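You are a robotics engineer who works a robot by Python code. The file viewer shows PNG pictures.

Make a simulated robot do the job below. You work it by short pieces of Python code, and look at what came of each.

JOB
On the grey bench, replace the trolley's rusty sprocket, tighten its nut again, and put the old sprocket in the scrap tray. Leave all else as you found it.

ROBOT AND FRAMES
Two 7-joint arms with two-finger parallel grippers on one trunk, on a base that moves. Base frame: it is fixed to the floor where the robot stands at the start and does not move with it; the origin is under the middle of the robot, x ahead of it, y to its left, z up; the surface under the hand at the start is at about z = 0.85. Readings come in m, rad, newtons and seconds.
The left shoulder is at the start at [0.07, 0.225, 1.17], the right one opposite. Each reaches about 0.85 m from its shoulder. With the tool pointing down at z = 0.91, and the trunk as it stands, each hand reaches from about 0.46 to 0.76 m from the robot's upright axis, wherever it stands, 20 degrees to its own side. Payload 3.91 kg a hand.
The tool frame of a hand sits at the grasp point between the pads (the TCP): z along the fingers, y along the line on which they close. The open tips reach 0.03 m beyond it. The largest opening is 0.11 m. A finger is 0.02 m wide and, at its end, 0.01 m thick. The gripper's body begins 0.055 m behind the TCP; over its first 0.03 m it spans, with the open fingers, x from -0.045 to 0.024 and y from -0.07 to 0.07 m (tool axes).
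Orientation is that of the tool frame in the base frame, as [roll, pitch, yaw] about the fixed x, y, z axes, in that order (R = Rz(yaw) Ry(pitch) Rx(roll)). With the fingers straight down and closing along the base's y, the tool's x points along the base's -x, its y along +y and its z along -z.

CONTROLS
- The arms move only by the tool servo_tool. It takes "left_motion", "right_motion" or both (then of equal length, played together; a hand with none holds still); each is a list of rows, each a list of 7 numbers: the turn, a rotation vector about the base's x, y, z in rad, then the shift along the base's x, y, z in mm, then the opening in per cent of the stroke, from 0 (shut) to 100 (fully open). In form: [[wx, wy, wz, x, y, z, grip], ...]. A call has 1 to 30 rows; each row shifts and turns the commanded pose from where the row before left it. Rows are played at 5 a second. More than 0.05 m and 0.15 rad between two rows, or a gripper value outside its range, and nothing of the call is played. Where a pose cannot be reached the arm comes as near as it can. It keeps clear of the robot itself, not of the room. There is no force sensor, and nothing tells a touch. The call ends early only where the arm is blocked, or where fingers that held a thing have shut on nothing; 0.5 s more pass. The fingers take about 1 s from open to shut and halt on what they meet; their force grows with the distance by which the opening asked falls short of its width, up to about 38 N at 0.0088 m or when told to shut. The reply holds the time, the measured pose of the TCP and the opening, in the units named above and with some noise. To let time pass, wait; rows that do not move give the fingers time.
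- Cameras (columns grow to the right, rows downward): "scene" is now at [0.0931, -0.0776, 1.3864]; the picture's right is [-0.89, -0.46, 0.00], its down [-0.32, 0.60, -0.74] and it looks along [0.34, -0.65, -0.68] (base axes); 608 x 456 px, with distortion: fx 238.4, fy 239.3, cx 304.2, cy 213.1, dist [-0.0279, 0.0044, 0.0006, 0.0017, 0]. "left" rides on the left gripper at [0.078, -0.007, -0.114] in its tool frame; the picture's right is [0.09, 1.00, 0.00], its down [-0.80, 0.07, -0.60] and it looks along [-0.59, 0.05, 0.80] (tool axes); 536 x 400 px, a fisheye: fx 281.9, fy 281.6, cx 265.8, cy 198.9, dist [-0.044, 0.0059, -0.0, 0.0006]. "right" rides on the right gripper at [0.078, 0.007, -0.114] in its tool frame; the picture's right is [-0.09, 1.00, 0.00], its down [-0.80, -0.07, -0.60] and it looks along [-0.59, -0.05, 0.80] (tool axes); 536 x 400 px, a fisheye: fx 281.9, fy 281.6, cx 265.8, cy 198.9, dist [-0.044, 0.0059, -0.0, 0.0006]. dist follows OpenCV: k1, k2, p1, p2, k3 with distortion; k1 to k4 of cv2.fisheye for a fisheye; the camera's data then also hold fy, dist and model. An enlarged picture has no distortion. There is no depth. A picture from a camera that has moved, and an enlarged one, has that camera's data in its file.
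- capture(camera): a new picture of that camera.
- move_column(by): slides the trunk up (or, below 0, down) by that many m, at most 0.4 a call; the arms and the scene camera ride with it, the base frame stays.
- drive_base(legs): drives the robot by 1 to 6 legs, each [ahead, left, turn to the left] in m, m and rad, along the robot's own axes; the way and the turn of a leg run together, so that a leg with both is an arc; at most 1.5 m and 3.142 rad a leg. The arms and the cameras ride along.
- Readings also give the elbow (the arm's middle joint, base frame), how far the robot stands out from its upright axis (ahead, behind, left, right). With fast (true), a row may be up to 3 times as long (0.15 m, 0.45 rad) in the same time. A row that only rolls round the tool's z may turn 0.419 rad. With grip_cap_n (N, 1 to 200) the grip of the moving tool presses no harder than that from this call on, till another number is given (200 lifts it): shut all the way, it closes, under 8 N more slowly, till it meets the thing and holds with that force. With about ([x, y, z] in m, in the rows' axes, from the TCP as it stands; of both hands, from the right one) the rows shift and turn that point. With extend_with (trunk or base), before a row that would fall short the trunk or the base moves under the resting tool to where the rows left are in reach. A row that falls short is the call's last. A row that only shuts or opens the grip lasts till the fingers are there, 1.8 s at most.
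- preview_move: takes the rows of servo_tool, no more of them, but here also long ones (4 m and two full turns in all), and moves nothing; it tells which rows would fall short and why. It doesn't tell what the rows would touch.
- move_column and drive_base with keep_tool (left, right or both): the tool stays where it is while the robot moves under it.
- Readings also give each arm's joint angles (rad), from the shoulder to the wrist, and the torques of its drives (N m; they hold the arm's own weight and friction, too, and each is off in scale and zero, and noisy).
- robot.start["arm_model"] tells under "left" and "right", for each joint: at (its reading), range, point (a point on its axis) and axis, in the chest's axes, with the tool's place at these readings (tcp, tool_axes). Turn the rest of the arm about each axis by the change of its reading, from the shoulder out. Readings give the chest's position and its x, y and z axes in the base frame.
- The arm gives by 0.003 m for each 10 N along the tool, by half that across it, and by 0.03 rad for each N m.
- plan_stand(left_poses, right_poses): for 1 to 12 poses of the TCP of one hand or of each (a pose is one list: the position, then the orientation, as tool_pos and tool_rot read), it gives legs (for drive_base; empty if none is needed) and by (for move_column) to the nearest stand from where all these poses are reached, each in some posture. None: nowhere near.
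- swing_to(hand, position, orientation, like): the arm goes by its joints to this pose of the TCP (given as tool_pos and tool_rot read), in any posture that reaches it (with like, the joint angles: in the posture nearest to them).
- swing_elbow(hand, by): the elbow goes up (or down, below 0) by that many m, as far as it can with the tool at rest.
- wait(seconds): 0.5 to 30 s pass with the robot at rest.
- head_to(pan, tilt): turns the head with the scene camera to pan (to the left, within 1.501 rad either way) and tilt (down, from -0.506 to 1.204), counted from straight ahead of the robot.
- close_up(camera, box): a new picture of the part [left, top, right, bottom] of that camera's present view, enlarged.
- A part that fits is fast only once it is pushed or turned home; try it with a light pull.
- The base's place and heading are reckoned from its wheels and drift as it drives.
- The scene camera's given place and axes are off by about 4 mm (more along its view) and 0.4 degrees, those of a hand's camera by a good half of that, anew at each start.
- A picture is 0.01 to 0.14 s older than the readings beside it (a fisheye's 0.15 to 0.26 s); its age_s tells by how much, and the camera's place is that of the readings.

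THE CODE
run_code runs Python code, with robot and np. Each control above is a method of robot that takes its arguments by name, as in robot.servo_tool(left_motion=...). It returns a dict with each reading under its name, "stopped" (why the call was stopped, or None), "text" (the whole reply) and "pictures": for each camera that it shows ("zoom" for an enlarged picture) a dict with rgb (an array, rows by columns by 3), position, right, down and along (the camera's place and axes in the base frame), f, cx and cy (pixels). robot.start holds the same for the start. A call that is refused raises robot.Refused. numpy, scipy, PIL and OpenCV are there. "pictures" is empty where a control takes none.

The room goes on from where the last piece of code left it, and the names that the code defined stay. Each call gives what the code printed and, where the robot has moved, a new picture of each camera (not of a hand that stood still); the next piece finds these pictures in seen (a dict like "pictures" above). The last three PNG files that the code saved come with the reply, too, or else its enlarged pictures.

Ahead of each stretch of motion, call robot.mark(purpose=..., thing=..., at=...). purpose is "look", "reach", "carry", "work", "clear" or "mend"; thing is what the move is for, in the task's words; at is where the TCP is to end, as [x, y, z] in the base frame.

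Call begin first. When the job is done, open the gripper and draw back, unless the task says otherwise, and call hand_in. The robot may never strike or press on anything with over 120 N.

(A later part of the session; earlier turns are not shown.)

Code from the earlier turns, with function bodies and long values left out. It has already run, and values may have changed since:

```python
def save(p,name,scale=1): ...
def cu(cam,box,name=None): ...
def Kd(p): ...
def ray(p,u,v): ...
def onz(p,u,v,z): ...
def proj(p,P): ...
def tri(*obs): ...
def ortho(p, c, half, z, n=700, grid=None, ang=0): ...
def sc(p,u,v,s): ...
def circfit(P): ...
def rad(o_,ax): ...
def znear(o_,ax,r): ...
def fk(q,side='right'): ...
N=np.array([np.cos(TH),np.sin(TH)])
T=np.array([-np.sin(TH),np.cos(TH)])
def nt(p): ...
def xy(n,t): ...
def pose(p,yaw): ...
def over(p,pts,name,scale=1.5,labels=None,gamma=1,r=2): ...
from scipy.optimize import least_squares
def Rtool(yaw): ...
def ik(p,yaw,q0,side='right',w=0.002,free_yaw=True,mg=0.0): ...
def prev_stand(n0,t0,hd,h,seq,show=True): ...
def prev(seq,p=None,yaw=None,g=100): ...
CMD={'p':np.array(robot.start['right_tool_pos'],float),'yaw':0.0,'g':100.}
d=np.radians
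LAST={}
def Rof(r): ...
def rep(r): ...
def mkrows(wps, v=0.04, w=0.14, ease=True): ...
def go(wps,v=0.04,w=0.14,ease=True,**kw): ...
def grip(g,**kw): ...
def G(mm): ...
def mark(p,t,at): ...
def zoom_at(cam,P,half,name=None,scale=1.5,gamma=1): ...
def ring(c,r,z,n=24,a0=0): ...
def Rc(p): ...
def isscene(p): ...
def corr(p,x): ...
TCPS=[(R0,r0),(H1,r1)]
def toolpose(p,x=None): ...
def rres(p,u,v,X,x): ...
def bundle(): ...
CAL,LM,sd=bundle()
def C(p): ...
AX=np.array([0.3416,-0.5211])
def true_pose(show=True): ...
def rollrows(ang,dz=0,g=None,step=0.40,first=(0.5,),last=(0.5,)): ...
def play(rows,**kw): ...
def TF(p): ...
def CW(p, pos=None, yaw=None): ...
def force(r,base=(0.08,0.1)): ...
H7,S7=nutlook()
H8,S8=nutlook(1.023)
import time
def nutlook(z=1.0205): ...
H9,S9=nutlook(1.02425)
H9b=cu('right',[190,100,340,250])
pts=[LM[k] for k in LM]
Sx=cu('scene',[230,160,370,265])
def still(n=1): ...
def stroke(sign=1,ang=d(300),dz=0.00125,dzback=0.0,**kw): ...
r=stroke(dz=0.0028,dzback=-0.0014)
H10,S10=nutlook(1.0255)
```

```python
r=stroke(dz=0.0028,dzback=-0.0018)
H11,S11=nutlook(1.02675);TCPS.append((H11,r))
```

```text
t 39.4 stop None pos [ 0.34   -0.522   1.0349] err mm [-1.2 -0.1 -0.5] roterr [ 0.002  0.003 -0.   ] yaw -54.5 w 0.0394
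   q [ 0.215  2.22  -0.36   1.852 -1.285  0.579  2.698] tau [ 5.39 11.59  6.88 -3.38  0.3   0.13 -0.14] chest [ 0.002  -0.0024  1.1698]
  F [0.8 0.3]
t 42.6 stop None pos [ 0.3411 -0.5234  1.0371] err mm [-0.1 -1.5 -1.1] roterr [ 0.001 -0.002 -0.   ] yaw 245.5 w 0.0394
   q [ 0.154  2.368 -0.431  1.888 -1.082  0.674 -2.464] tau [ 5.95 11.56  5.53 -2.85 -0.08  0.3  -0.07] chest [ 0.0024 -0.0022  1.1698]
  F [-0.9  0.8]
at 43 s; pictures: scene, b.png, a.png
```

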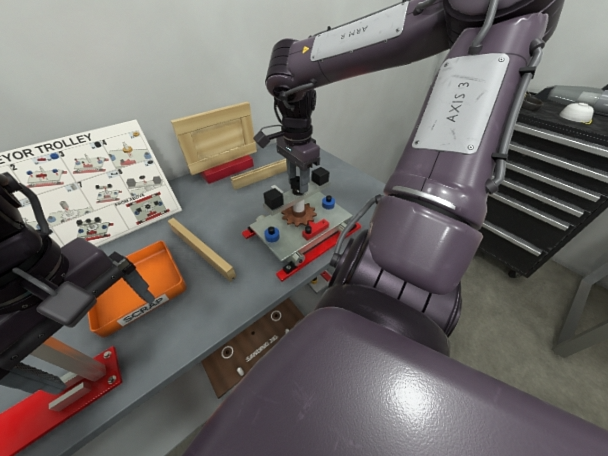

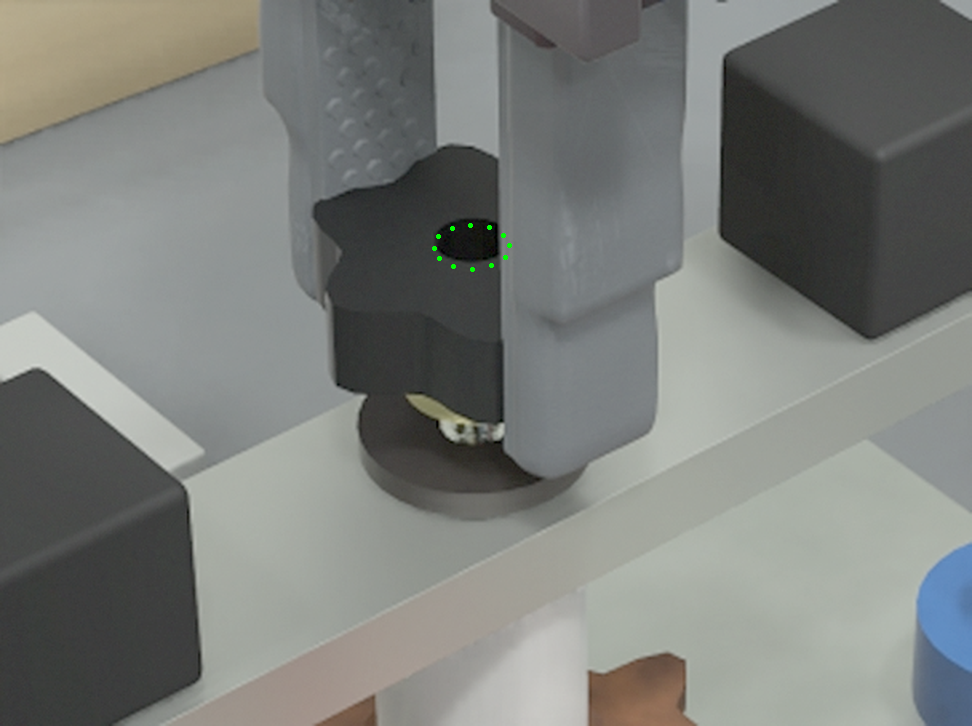

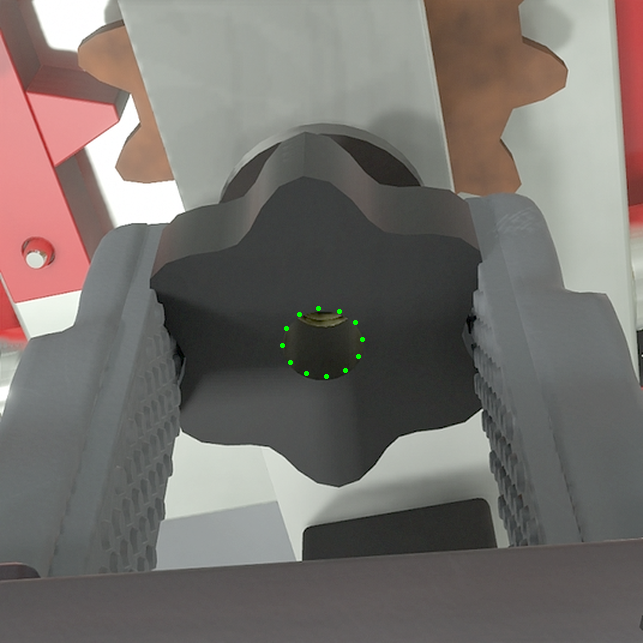

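```python
PN=xy(0.52,-0.16)
mark('carry','nut',[*PN,0.885])
AXC=CMD['p'][:2].copy();z0=LAST['r']['right_tool_pos'][2]
r=go([([*AXC,CMD['p'][2]+0.008],None,None)],v=0.004)
assert r['right_tool_pos'][2]-z0>0.006 and r['right_gripper_width']>0.035
r=go([([*AXC,1.085],None,None),([*PN,1.085],None,None),([*PN,0.93],None,None),([*PN,0.892],None,None)],v=[0.025,0.045,0.045,0.02])
Sa=zoom_at('scene',[*PN,0.87],30,'a.png',1.5,0.7);over(C(Sa),ring(PN,0.011,0.85,12),'a.png',1.5,gamma=0.7)
Sb=zoom_at('scene',[*AX,1.0],20,'b.png',1.6,0.7)
```

```text
t 43.3 stop None pos [ 0.3413 -0.5229  1.0451] err mm [ 0.1 -1.  -1.1] roterr [ 0.004 -0.001 -0.001] yaw 245.5 w 0.0394
   q [ 0.175  2.334 -0.396  1.868 -1.162  0.665 -2.499] tau [ 5.64 10.79  5.95 -4.02  0.03  0.08 -0.09] chest [ 0.0034 -0.0037  1.1711]
t 46.3 stop None pos [ 0.4143 -0.353   0.8917] err mm [ 0.3 -0.  -0.3] roterr [ 0.001 -0.002 -0.001] yaw 245.5 w 0.0394
   q [-0.578  2.26   0.197  2.032 -0.883  0.297 -1.871] tau [11.47  6.04  5.76 -1.05  0.1   0.14 -0.1 ] chest [ 0.0044 -0.0029  1.1698]
at 46 s; pictures: scene, right, a.png, b.png
```

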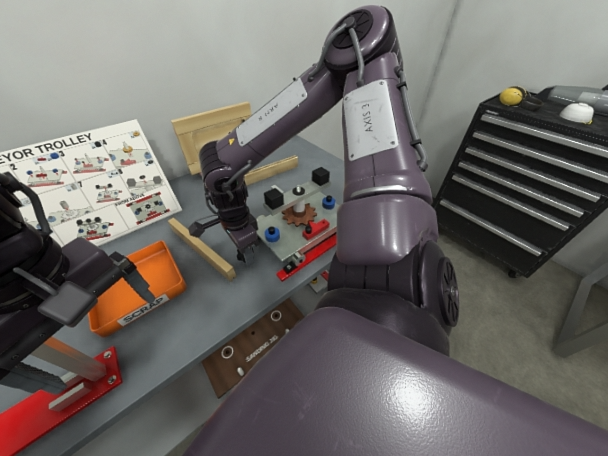

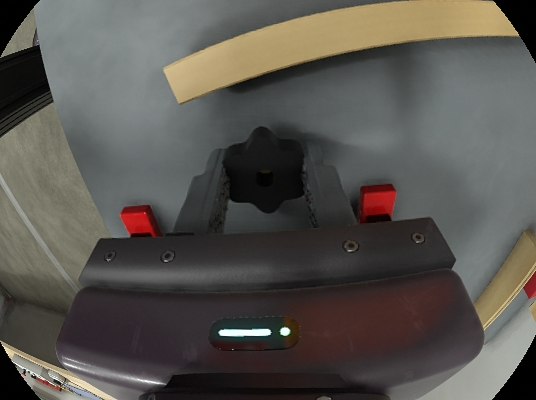

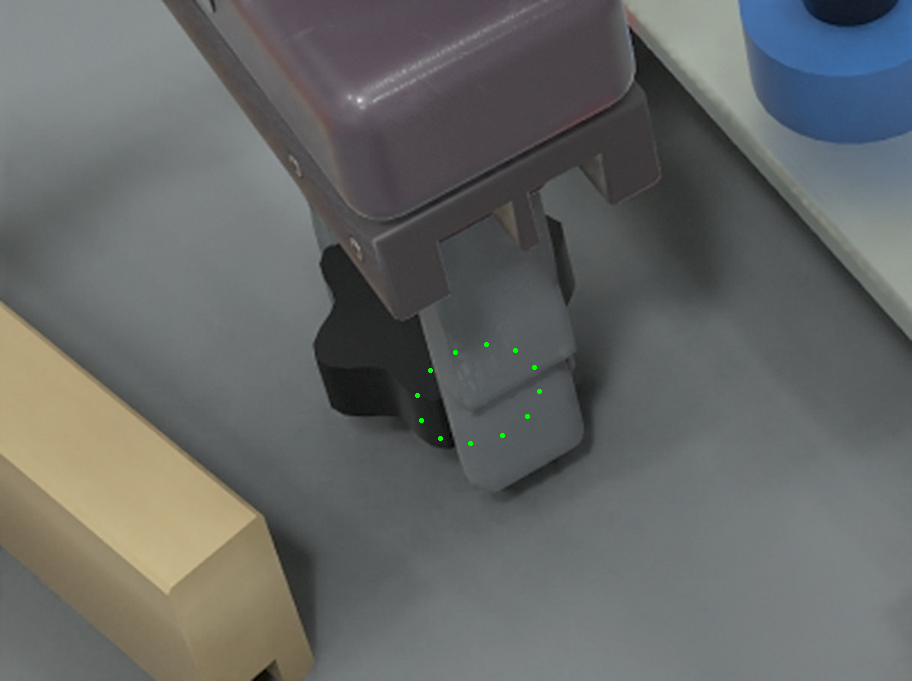

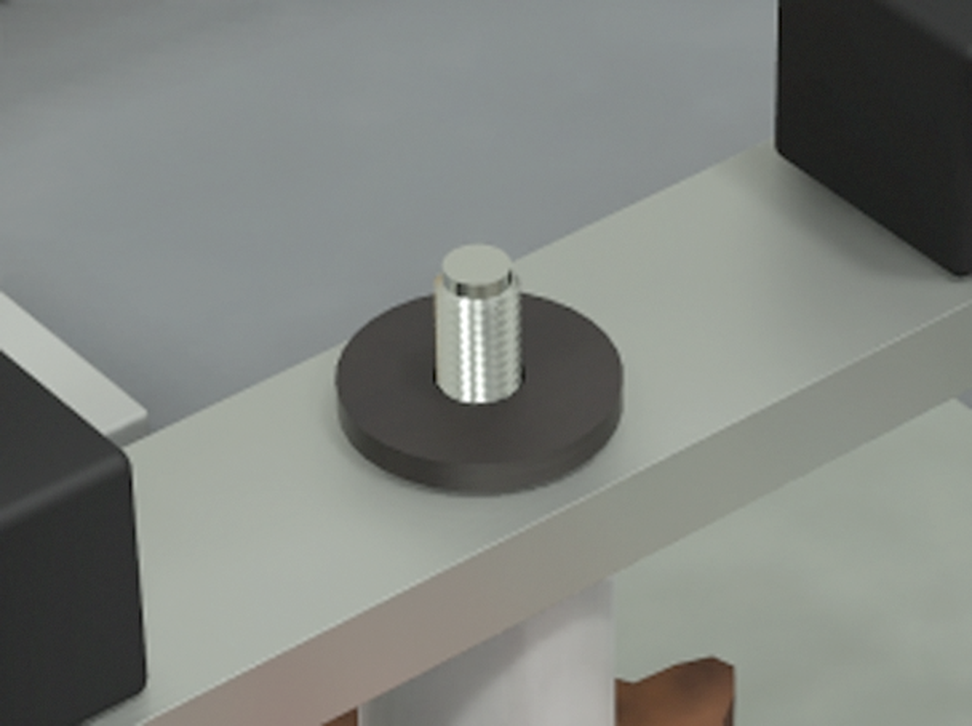

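```python
Ha=cu('right',[190,100,340,250])
r=go([([*PN,0.8845],None,None)],v=0.004)
Hb=cu('right',[190,100,340,250]);over(TF(Hb),ring([0,0],0.00525,0.010,12),'a.png',1.2,gamma=0.6)
Sa2=zoom_at('scene',[*PN,0.87],30);over(C(Sa2),ring(PN,0.011,0.85,12),'b.png',1.5,gamma=0.7)
P=C(Sb)
print('stud top',znear(sc(P,477,264,1.6),AX,0),rad(sc(P,443,264,1.6),AX),rad(sc(P,512,264,1.6),AX),'thread r',rad(sc(P,435,340,1.6),AX),rad(sc(P,522,340,1.6),AX))
print('washer',rad(sc(P,335,380,1.6),AX),rad(sc(P,623,380,1.6),AX),znear(sc(P,480,464,1.6),AX,0.017),znear(sc(P,481,494,1.6),AX,0.017))
Hc=cu('right',[340,165,420,245]);over(CW(Hc),[],'c.png',1.3,gamma=0.6)
```

```text
t 47.0 stop None pos [ 0.4146 -0.353   0.8838] err mm [ 0.6 -0.  -0.7] roterr [ 0.003 -0.003 -0.001] yaw 245.5 w 0.0394
   q [-0.604  2.262  0.199  2.023 -0.867  0.284 -1.869] tau [10.86  6.84  6.27 -1.39  0.14  0.12 -0.08] chest [ 0.0042 -0.0029  1.1698]
stud top 1.0126343513726155 0.0038865728116282065 -0.004113351617845632 thread r 0.00505751380287582 -0.005149478573410212
washer 0.016970592436214602 -0.017014322630553438 0.9965952438505472 0.9921547635236808
at 47 s; pictures: scene, right, a.png, b.png, c.png
```

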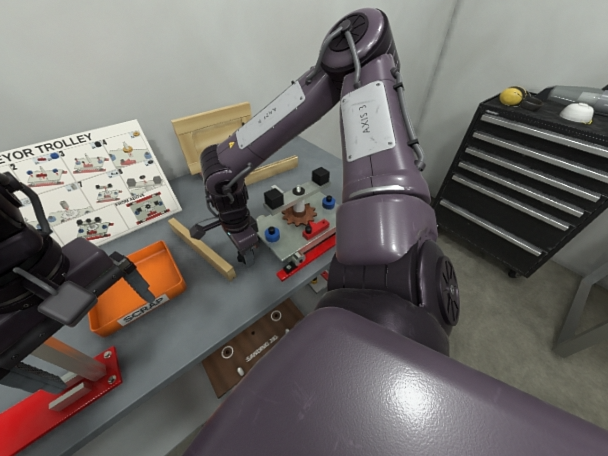

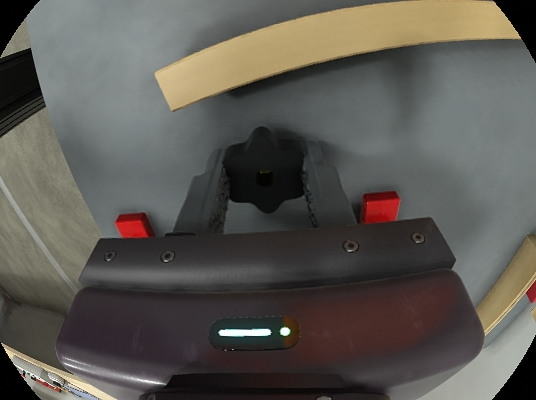

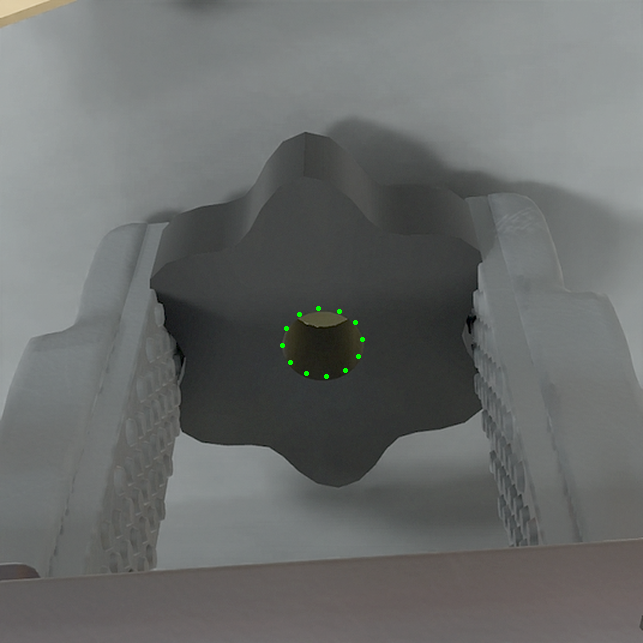

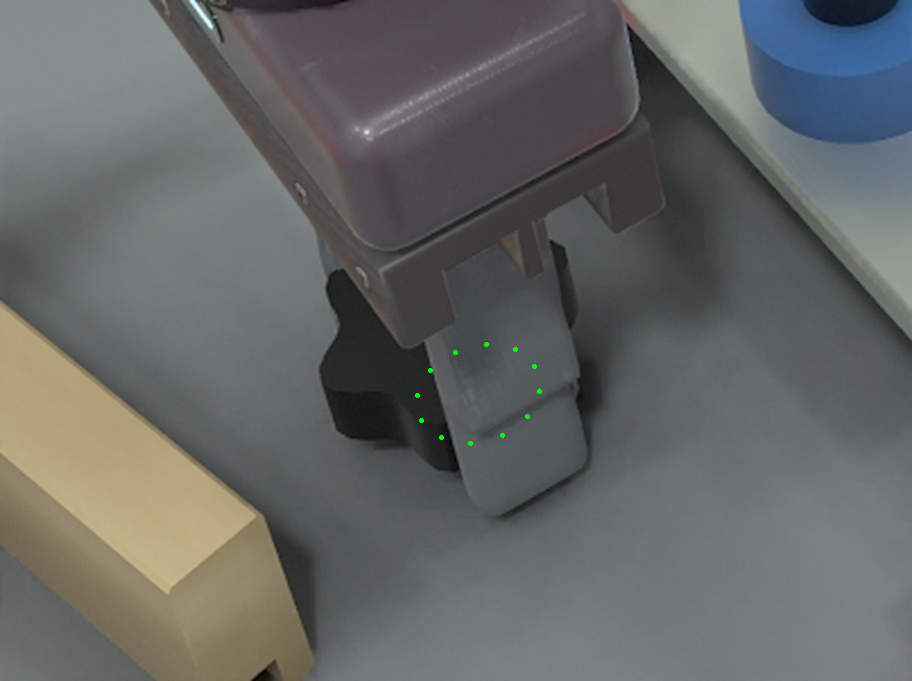

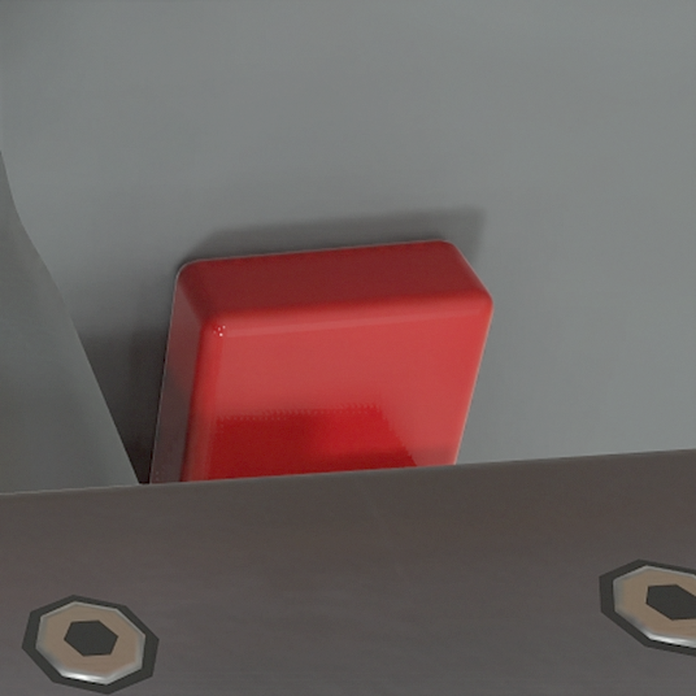

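```python
mark('clear','nut',[*PN,0.96])
NUTPARK=dict(p=CMD['p'].copy(),yaw=CMD['yaw'])
r=grip(G(56))
Hb2=cu('right',[190,100,340,250]);over(TF(Hb2),ring([0,0],0.00525,0.010,12),'a.png',1.2,gamma=0.6)
Sa3=zoom_at('scene',[*PN,0.87],30);over(C(Sa3),ring(PN,0.011,0.85,12),'b.png',1.5,gamma=0.7)
p=cu('scene',[128,172,158,195]);over(p,[],'c.png',1.4)
```

```text
t 47.8 stop None pos [ 0.4134 -0.3532  0.8848] err mm [-0.6 -0.2  0.3] roterr [ 0.004 -0.001 -0.001] yaw 245.5 w 0.0555
   q [-0.604  2.262  0.199  2.025 -0.867  0.284 -1.869] tau [11.58  6.19  5.63 -1.    0.08  0.14 -0.12] chest [ 0.004  -0.0028  1.1698]
at 48 s; pictures: scene, right, a.png, b.png, c.png
```

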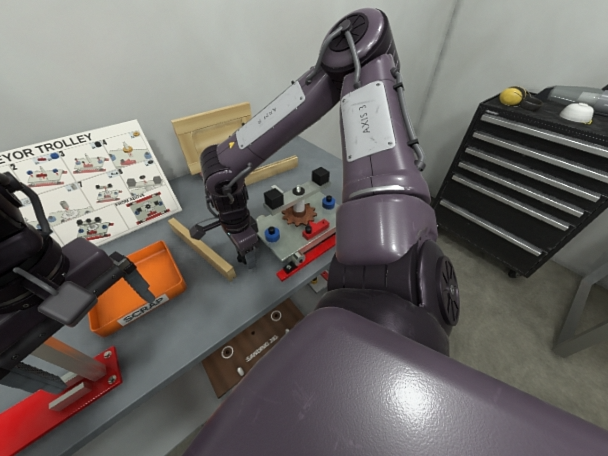

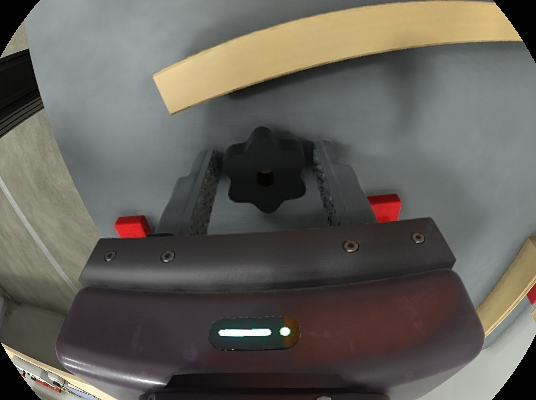

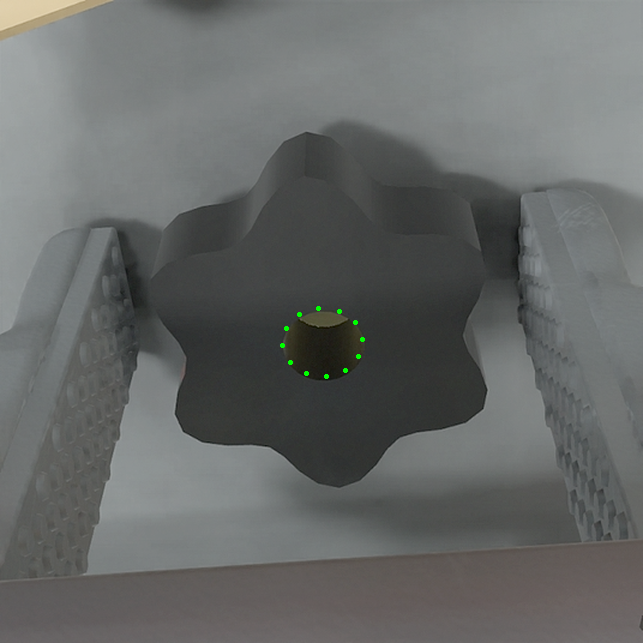

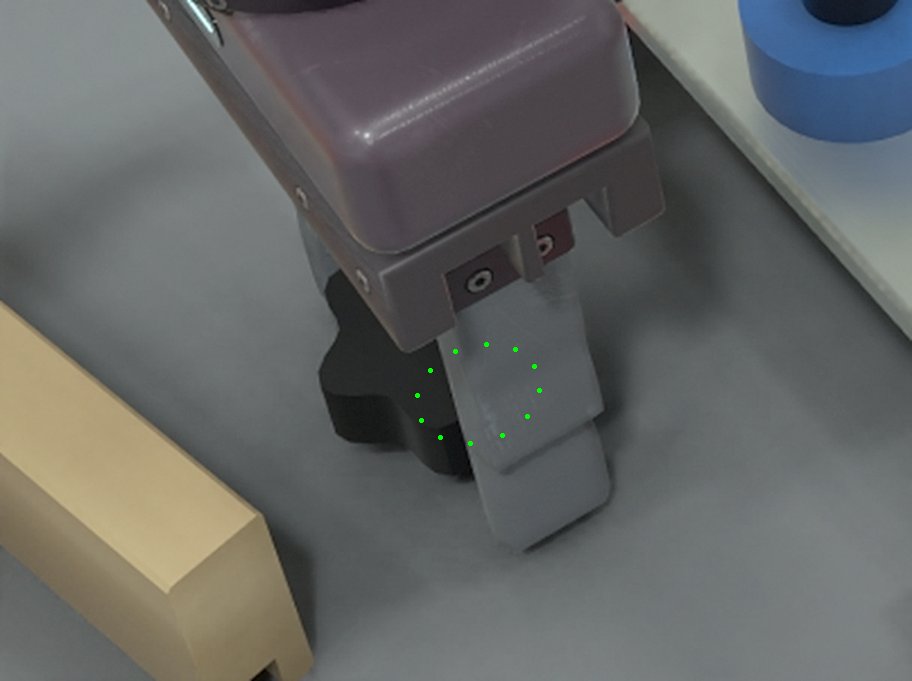

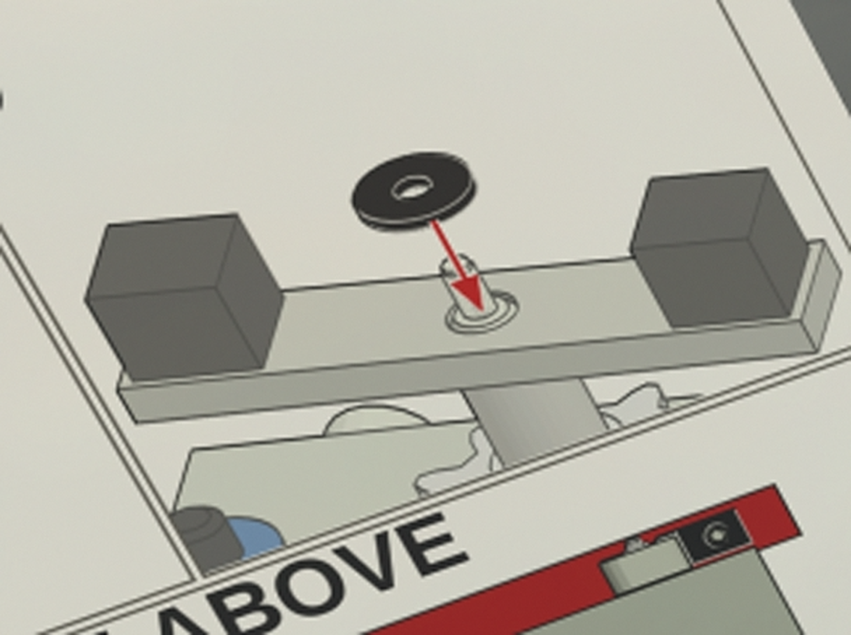

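```python
YB=d(246.6)
mark('reach','bridge with washer',[*AXC,1.011])
r=go([([*PN,0.95],None,None),([*PN,1.06],None,G(58)),([*(PN*.8+AXC*.2),1.082],None,None),([*(PN*.12+AXC*.88),1.082],YB,None),([*AXC,1.06],None,None),([*AXC,1.011],None,None)],v=[0.035,0.045,0.045,0.045,0.035,0.015])
Sx=zoom_at('scene',[*AX,1.0],30,'b.png',1.5,0.7)
Hx=cu('right',[180,80,350,250]);over(TF(Hx),ring([0,0],0.004,-0.0016,12)+ring([0,0],0.017,0.0146,24),'a.png',1.6,gamma=0.6)
PB=xy(0.71,-0.26)
prev([([*AXC,1.06],YB),([*PB,1.04],YB),([*PB,0.881],YB),([*PB,1.04],YB),([*AXC,1.06],YB)])
```

```text
t 50.9 stop None pos [ 0.3404 -0.5216  1.0114] err mm [-0.8  0.3  0.4] roterr [-0.001  0.003  0.001] yaw 246.6 w 0.0583
   q [ 0.169  2.267 -0.424  1.894 -1.14   0.579 -2.492] tau [ 5.89 12.32  6.33 -2.6   0.07  0.1  -0.01] chest [ 0.0029 -0.0039  1.1695]
every row is in reach
at 51 s; pictures: scene, right, b.png, a.png
```

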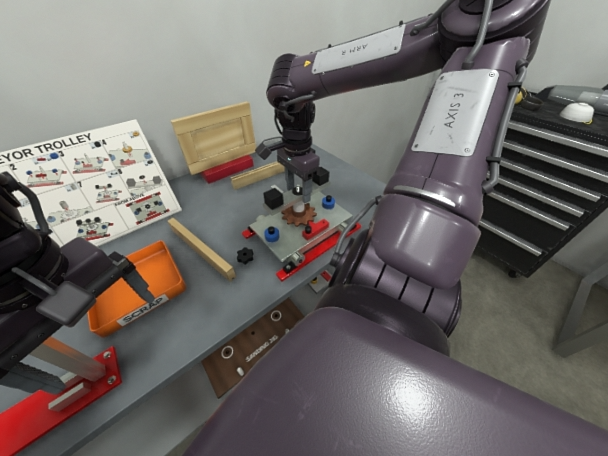

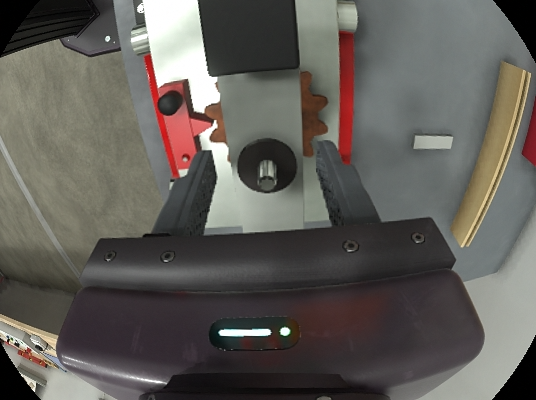

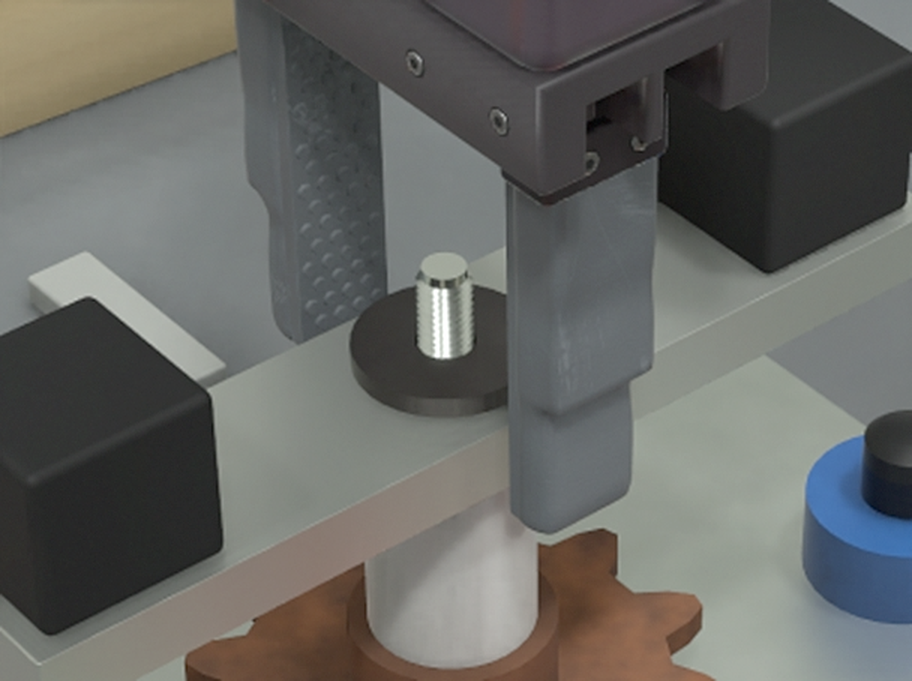

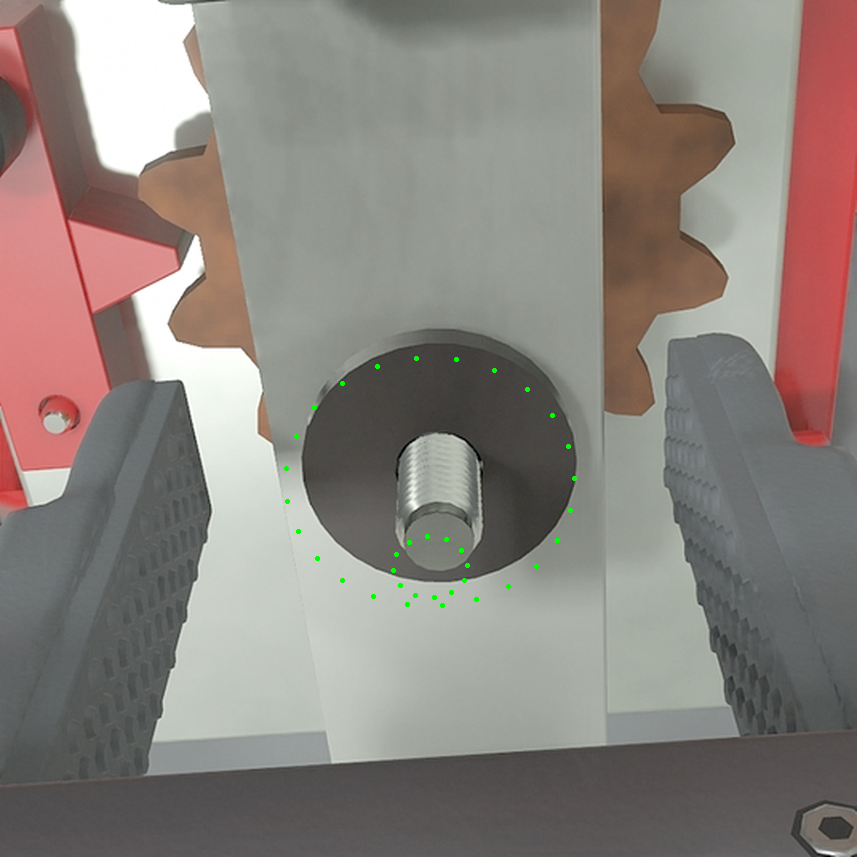

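```python
from scipy.ndimage import map_coordinates,gaussian_filter1d,gaussian_filter
def settle(): return rep(robot.wait(seconds=0.5))
def edgefit(p,c,r,z,span=0.002,angs=None,pol=0,it=2,gamma=0.6):
    g=gaussian_filter((p['rgb'].astype(float)/255)**gamma,(0.7,0.7,0))
    angs=np.radians(np.arange(0,360,4) if angs is None else np.array(angs));c=np.array(c[:2],float)
    for k in range(it):
        s=np.linspace(-span,span,81);pts=[]
        for a in angs:
            e=np.array([np.cos(a),np.sin(a)]);P=np.c_[c+np.outer(r+s,e),np.full(len(s),z)];uv=proj(p,P)
            pr=np.stack([map_coordinates(g[...,ch],[uv[:,1],uv[:,0]],order=1) for ch in range(3)],1)
            dg=gaussian_filter1d(pr,1.5,axis=0,order=1);m=np.linalg.norm(dg,axis=1) if pol==0 else pol*dg.sum(1)
            m[:3]=m[-3:]=-9;pts.append(P[np.argmax(m)])
        pts=np.array(pts)
        f=lambda x:(np.linalg.norm(pts[:,:2]-x[:2],axis=1)-x[2])
        x=least_squares(f,np.r_[c,r],loss='cauchy',f_scale=0.00015,x_scale=1e-3).x;c,r=x[:2],x[2];span*=0.5
    return c,r,np.median(abs(f(x))),pts
r=settle()
Hx=cu('right',[180,80,350,250]);TCPS.append((Hx,r));HB0=Hx
c_,r_,e_,pts=edgefit(TF(Hx),[0,0.001],0.017,0.0146,0.003,pol=1,angs=range(70,290,4));print(c_*1000,r_*1000,e_*1000)
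over(TF(Hx),list(pts)+ring([0,0],0.004,-0.0016,12),'a.png',1.6,gamma=0.6,r=1)
Sx=zoom_at('scene',[*AX,1.0],30);SB0=Sx
FPs=[CMD['p']+Rtool(CMD['yaw'])@[x,y,0.0296] for x in (0.0096,-0.0096) for y in (-0.030,0.030)]
over(C(Sx),FPs+ring(AX,0.004,1.0126,8),'b.png',1.5,gamma=0.7)
```

```text
t 51.4 stop None pos [ 0.3405 -0.5215  1.0119] err mm [-0.7  0.4  0.9] roterr [-0.001  0.003  0.001] yaw 246.6 w 0.0583
   q [ 0.169  2.267 -0.424  1.894 -1.141  0.579 -2.492] tau [ 5.57 11.97  6.7  -3.31  0.02  0.21 -0.12] chest [ 0.0028 -0.0037  1.1695]
[-0.3095  1.4925] 16.74525100429934 0.038239661224435256
at 51 s; pictures: scene, a.png, b.png
```

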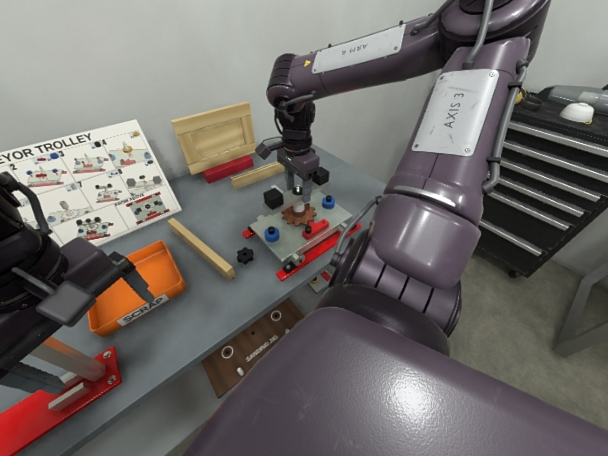

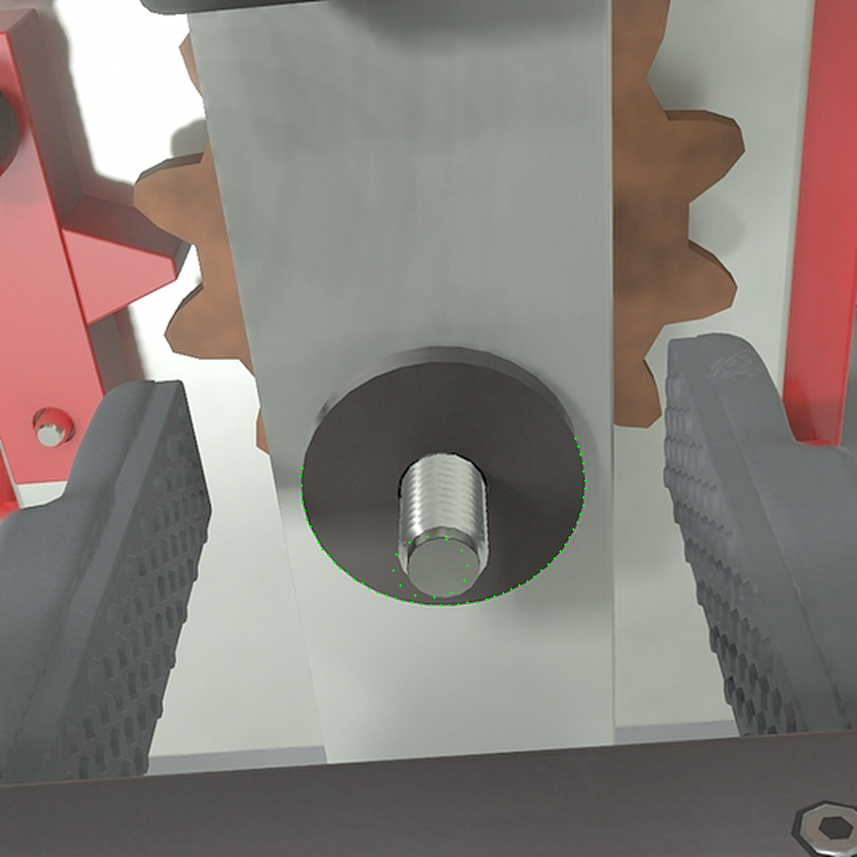

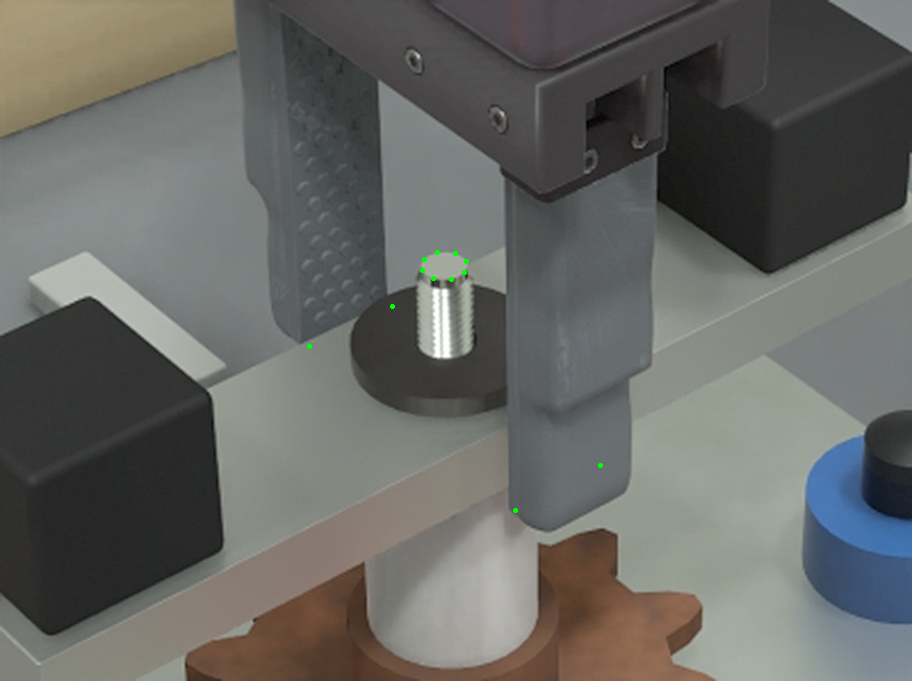

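```python
AXB=AXC+0.0014*N-0.0005*T
rows,e=mkrows([([*AXB,1.0105],None,None)])
r=play(rows+[[0.]*7]);print(force(r))
HB1=cu('right',[180,80,350,250]);c_,r_,e_,pts=edgefit(TF(HB1),[0,0.0],0.017,0.0146,0.003,pol=1,angs=range(70,290,4));print(c_*1000,r_*1000,e_*1000)
mark('carry','bridge with washer',[*PB,0.881])
r=go([([*AXB,1.0185],None,None)],v=0.003);print(force(r))
Sx=zoom_at('scene',[*AX,1.0],45,'b.png',1.5,0.7)
Hx=cu('right',[180,80,350,250]);over(TF(Hx),list(pts),'a.png',1.4,gamma=0.6,r=1)
```

```text
t 52.7 stop None pos [ 0.3417 -0.5213  1.0115] err mm [-0.6  1.6  1. ] roterr [-0.001  0.003  0.001] yaw 246.6 w 0.042
   q [ 0.161  2.264 -0.421  1.887 -1.138  0.579 -2.494] tau [ 5.16 12.31  6.47 -3.74 -0.11 -0.12 -0.17] chest [ 0.0042 -0.0029  1.1703]
[-0.5 -1.2]
[-0.5571 -0.4132] 16.88826182755787 0.027064033949308897
t 53.8 stop None pos [ 0.3414 -0.5234  1.0165] err mm [-0.9 -0.5 -2. ] roterr [-0.003  0.004  0.001] yaw 246.6 w 0.042
   q [ 0.161  2.274 -0.412  1.883 -1.147  0.592 -2.498] tau [ 7.71 13.25  7.58 -4.82  0.24 -0.35 -0.07] chest [ 0.0038 -0.0028  1.1683]
[ 1.1 -1.9]
at 54 s; pictures: scene, right, b.png, a.png
```

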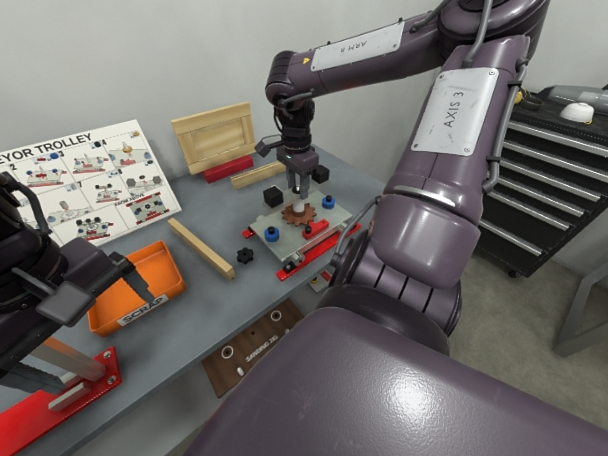

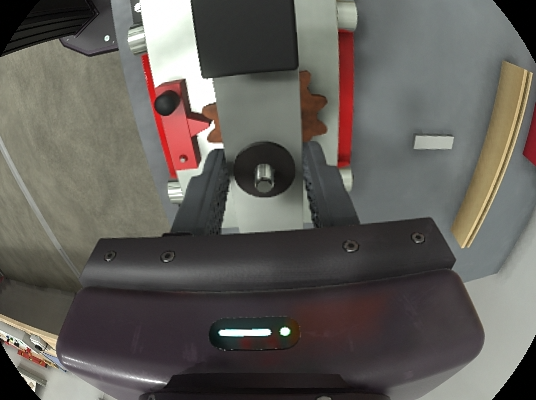

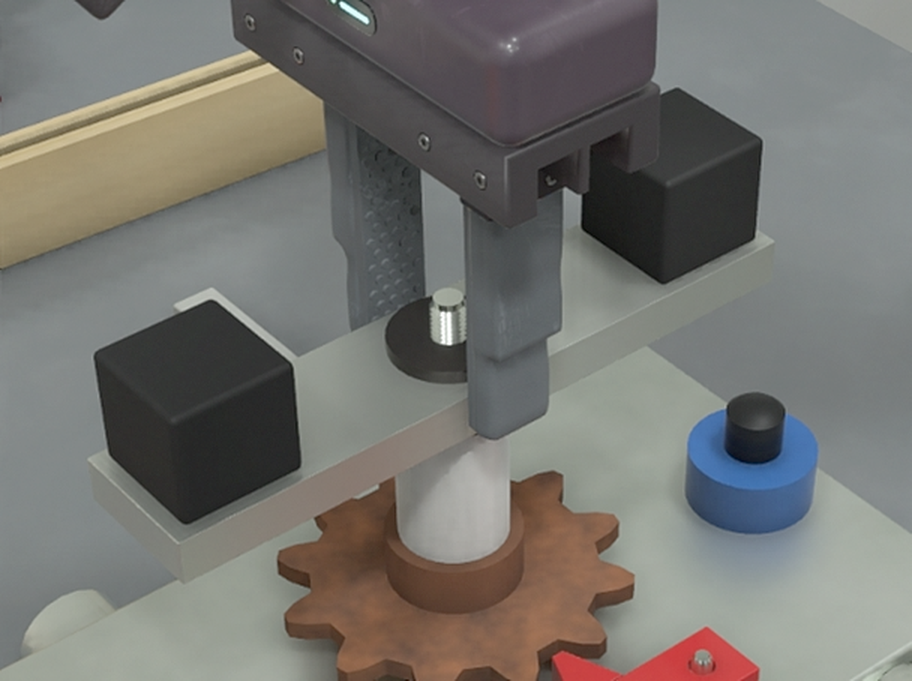

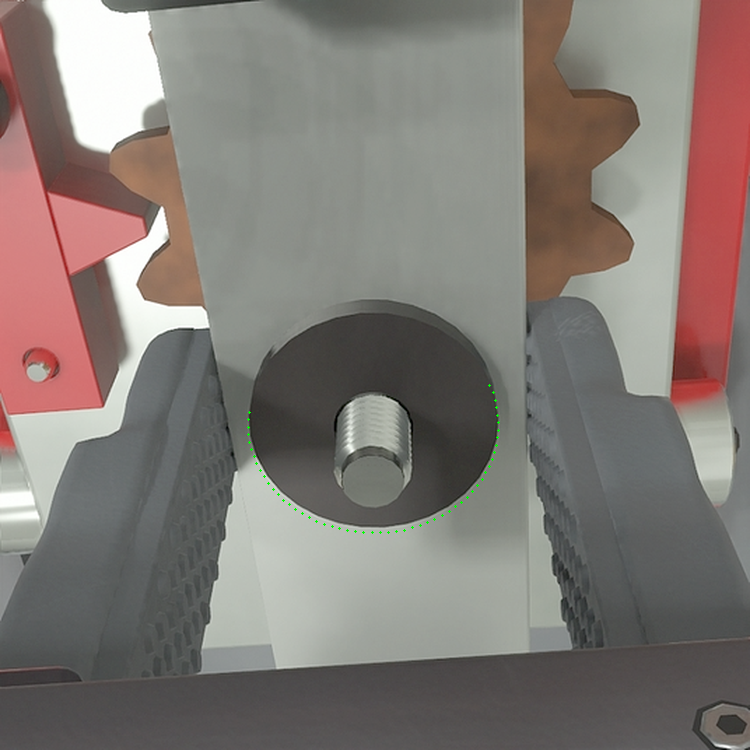

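```python
r=go([([*AXB,1.053],None,None)],v=0.005);print(force(r))
r=settle()
Sx=zoom_at('scene',[*AX,1.01],45,'b.png',1.5,0.7);SB2=Sx
HB2=cu('right',[180,80,350,250]);TCPS.append((HB2,r));over(TF(HB2),list(pts),'a.png',1.4,gamma=0.6,r=1);over(TF(HB1),list(pts),'c.png',1.4,gamma=0.6,r=1)
c_,r_,e_,pts=edgefit(TF(HB2),[0,0.0],0.017,0.0146,0.003,pol=1,angs=range(70,290,4));print(c_*1000,r_*1000,e_*1000)
```

```text
t 55.6 stop None pos [ 0.3424 -0.5251  1.054 ] err mm [ 0.1 -2.2  1. ] roterr [-0.003  0.002  0.001] yaw 246.6 w 0.042
   q [ 0.173  2.342 -0.375  1.854 -1.194  0.677 -2.534] tau [ 6.16 12.52  7.   -4.37 -0.05  0.25 -0.12] chest [ 0.0041 -0.0029  1.1684]
[-0.7  0.6]
t 56.1 stop None pos [ 0.3426 -0.5251  1.0537] err mm [ 0.3 -2.2  0.7] roterr [-0.003  0.002  0.001] yaw 246.6 w 0.042
   q [ 0.173  2.34  -0.375  1.854 -1.194  0.677 -2.534] tau [ 7.01 11.89  6.87 -4.05 -0.01  0.15 -0.07] chest [ 0.0041 -0.0029  1.1684]
[ 0.9095 -0.9547] 16.750652323128513 0.030491031827759724
at 56 s; pictures: scene, right, b.png, a.png, c.png
```

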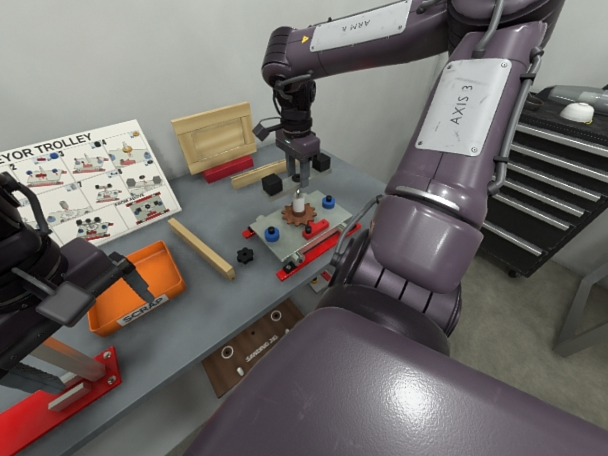

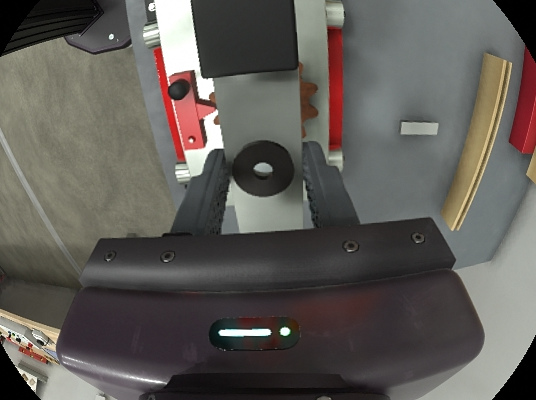

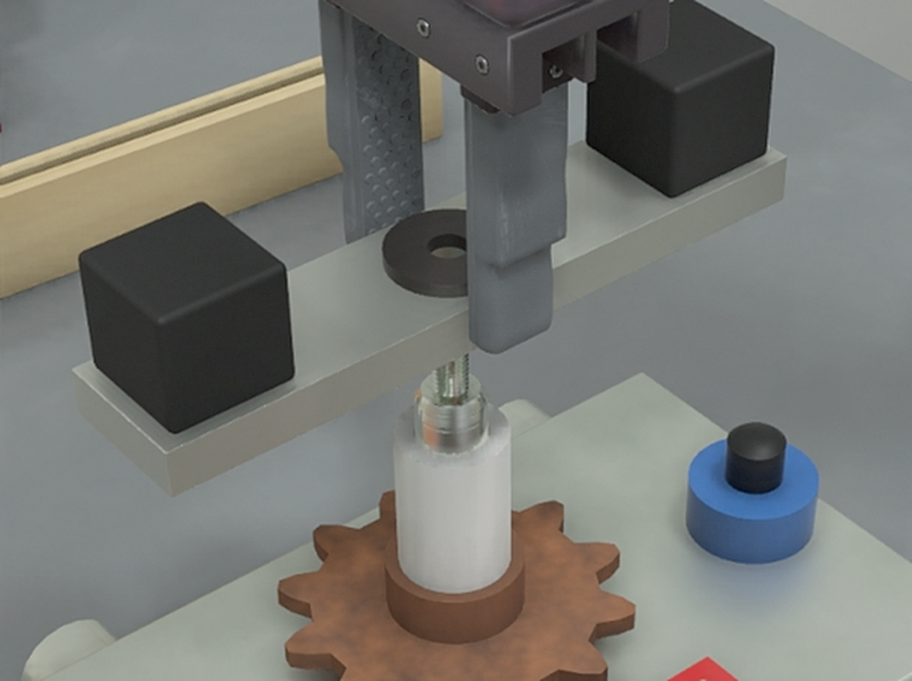

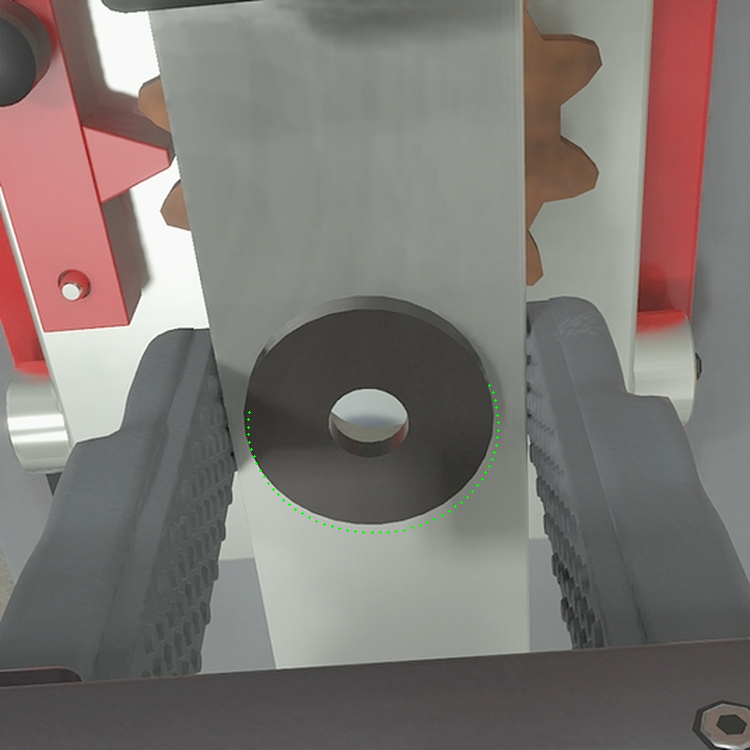

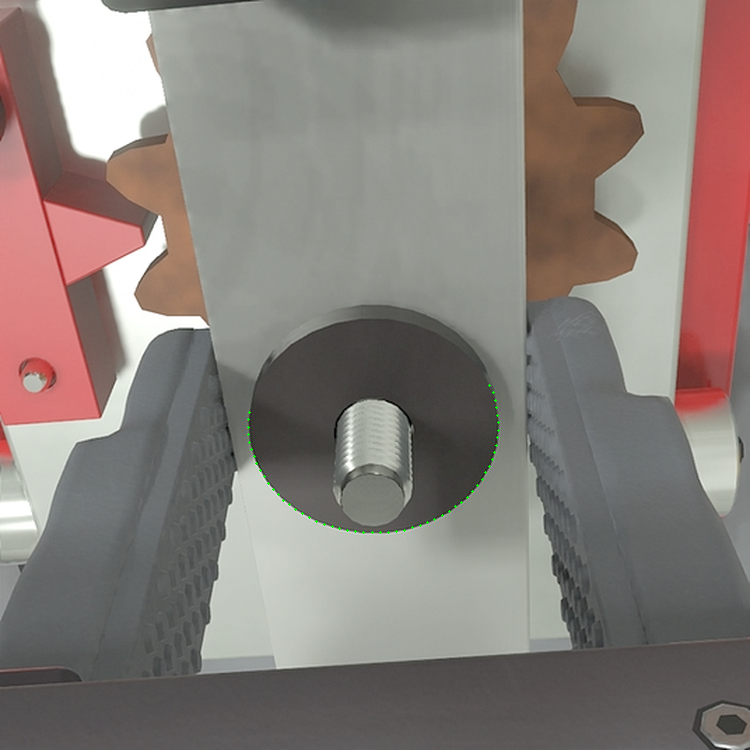

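```python
def smooth(wps,v=0.04,a=0.012,w=0.14,vend=0.003,rad_=0.03,g_end=None):
    # rows along a polyline with rounded corners and limited acceleration
    K=[np.r_[CMD['p'],CMD['yaw'],CMD['g']]]
    for P,y,g in wps: K.append(np.r_[K[-1][:3] if P is None else np.array(P,float),K[-1][3] if y is None else y,K[-1][4] if g is None else g])
    K=np.array(K);ln=lambda x:np.maximum(np.linalg.norm(x[...,:3],axis=-1),abs(x[...,3])*v/w)
    pts=[K[0]]
    for i in range(1,len(K)-1):
        a_,b_=K[i-1]-K[i],K[i+1]-K[i];rr=min(rad_,.5*ln(a_),.5*ln(b_));A=K[i]+a_*rr/ln(a_);B=K[i]+b_*rr/ln(b_)
        for s in np.linspace(0,1,9): pts.append((1-s)**2*A+2*s*(1-s)*K[i]+s*s*B)
    pts=np.array(pts+[K[-1]]);S=np.r_[0,np.cumsum(ln(np.diff(pts,axis=0))+1e-9)];L=S[-1]
    n=1
    while True:
        i=np.arange(n);st_=np.minimum(v,np.minimum(a*(i+0.7),vend+a*(n-1-i)))
        if st_.sum()>=L: break
        n+=1
    s=np.r_[0,np.cumsum(st_*L/st_.sum())];out=np.stack([np.interp(s,S,pts[:,k]) for k in range(5)],1);dl=np.diff(out,axis=0)
    return [[0.,0.,float(x[3]),*[float(u) for u in x[:3]*1000],float(np.clip(o[4],0,100))] for x,o in zip(dl,out[1:])]
def flow(wps,n_still=0,**kw):
    rows=smooth(wps,**kw);rows+=[[0.]*6+[rows[-1][6]] for i in range(n_still)];print(len(rows),'rows')
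    assert len(rows)<=30
    return play(rows)
r=flow([([*AXB,1.066],None,None),([*(PB*.8+AXB*.2),1.045],None,None),([*PB,0.98],None,None),([*PB,0.8812],None,None)],v=0.035,a=0.008,vend=0.002,n_still=1)
Sx=zoom_at('scene',[*PB,0.87],60,'b.png',1.5,0.7)
Hx=cu('right',[180,80,350,250]);over(TF(Hx),list(pts),'a.png',1.2,gamma=0.6,r=1)
```

```text
16 rows
t 59.5 stop None pos [ 0.5488 -0.5215  0.8841] err mm [-0.  -1.4  2.9] roterr [ 0.002  0.001 -0.001] yaw 246.6 w 0.042
   q [-1.047  2.423  0.227  1.108 -0.778  0.747 -2.297] tau [13.57  4.67  2.63 -2.88  0.25  0.16 -0.19] chest [ 0.0035 -0.0025  1.1694]
at 60 s; pictures: scene, right, b.png, a.png
```

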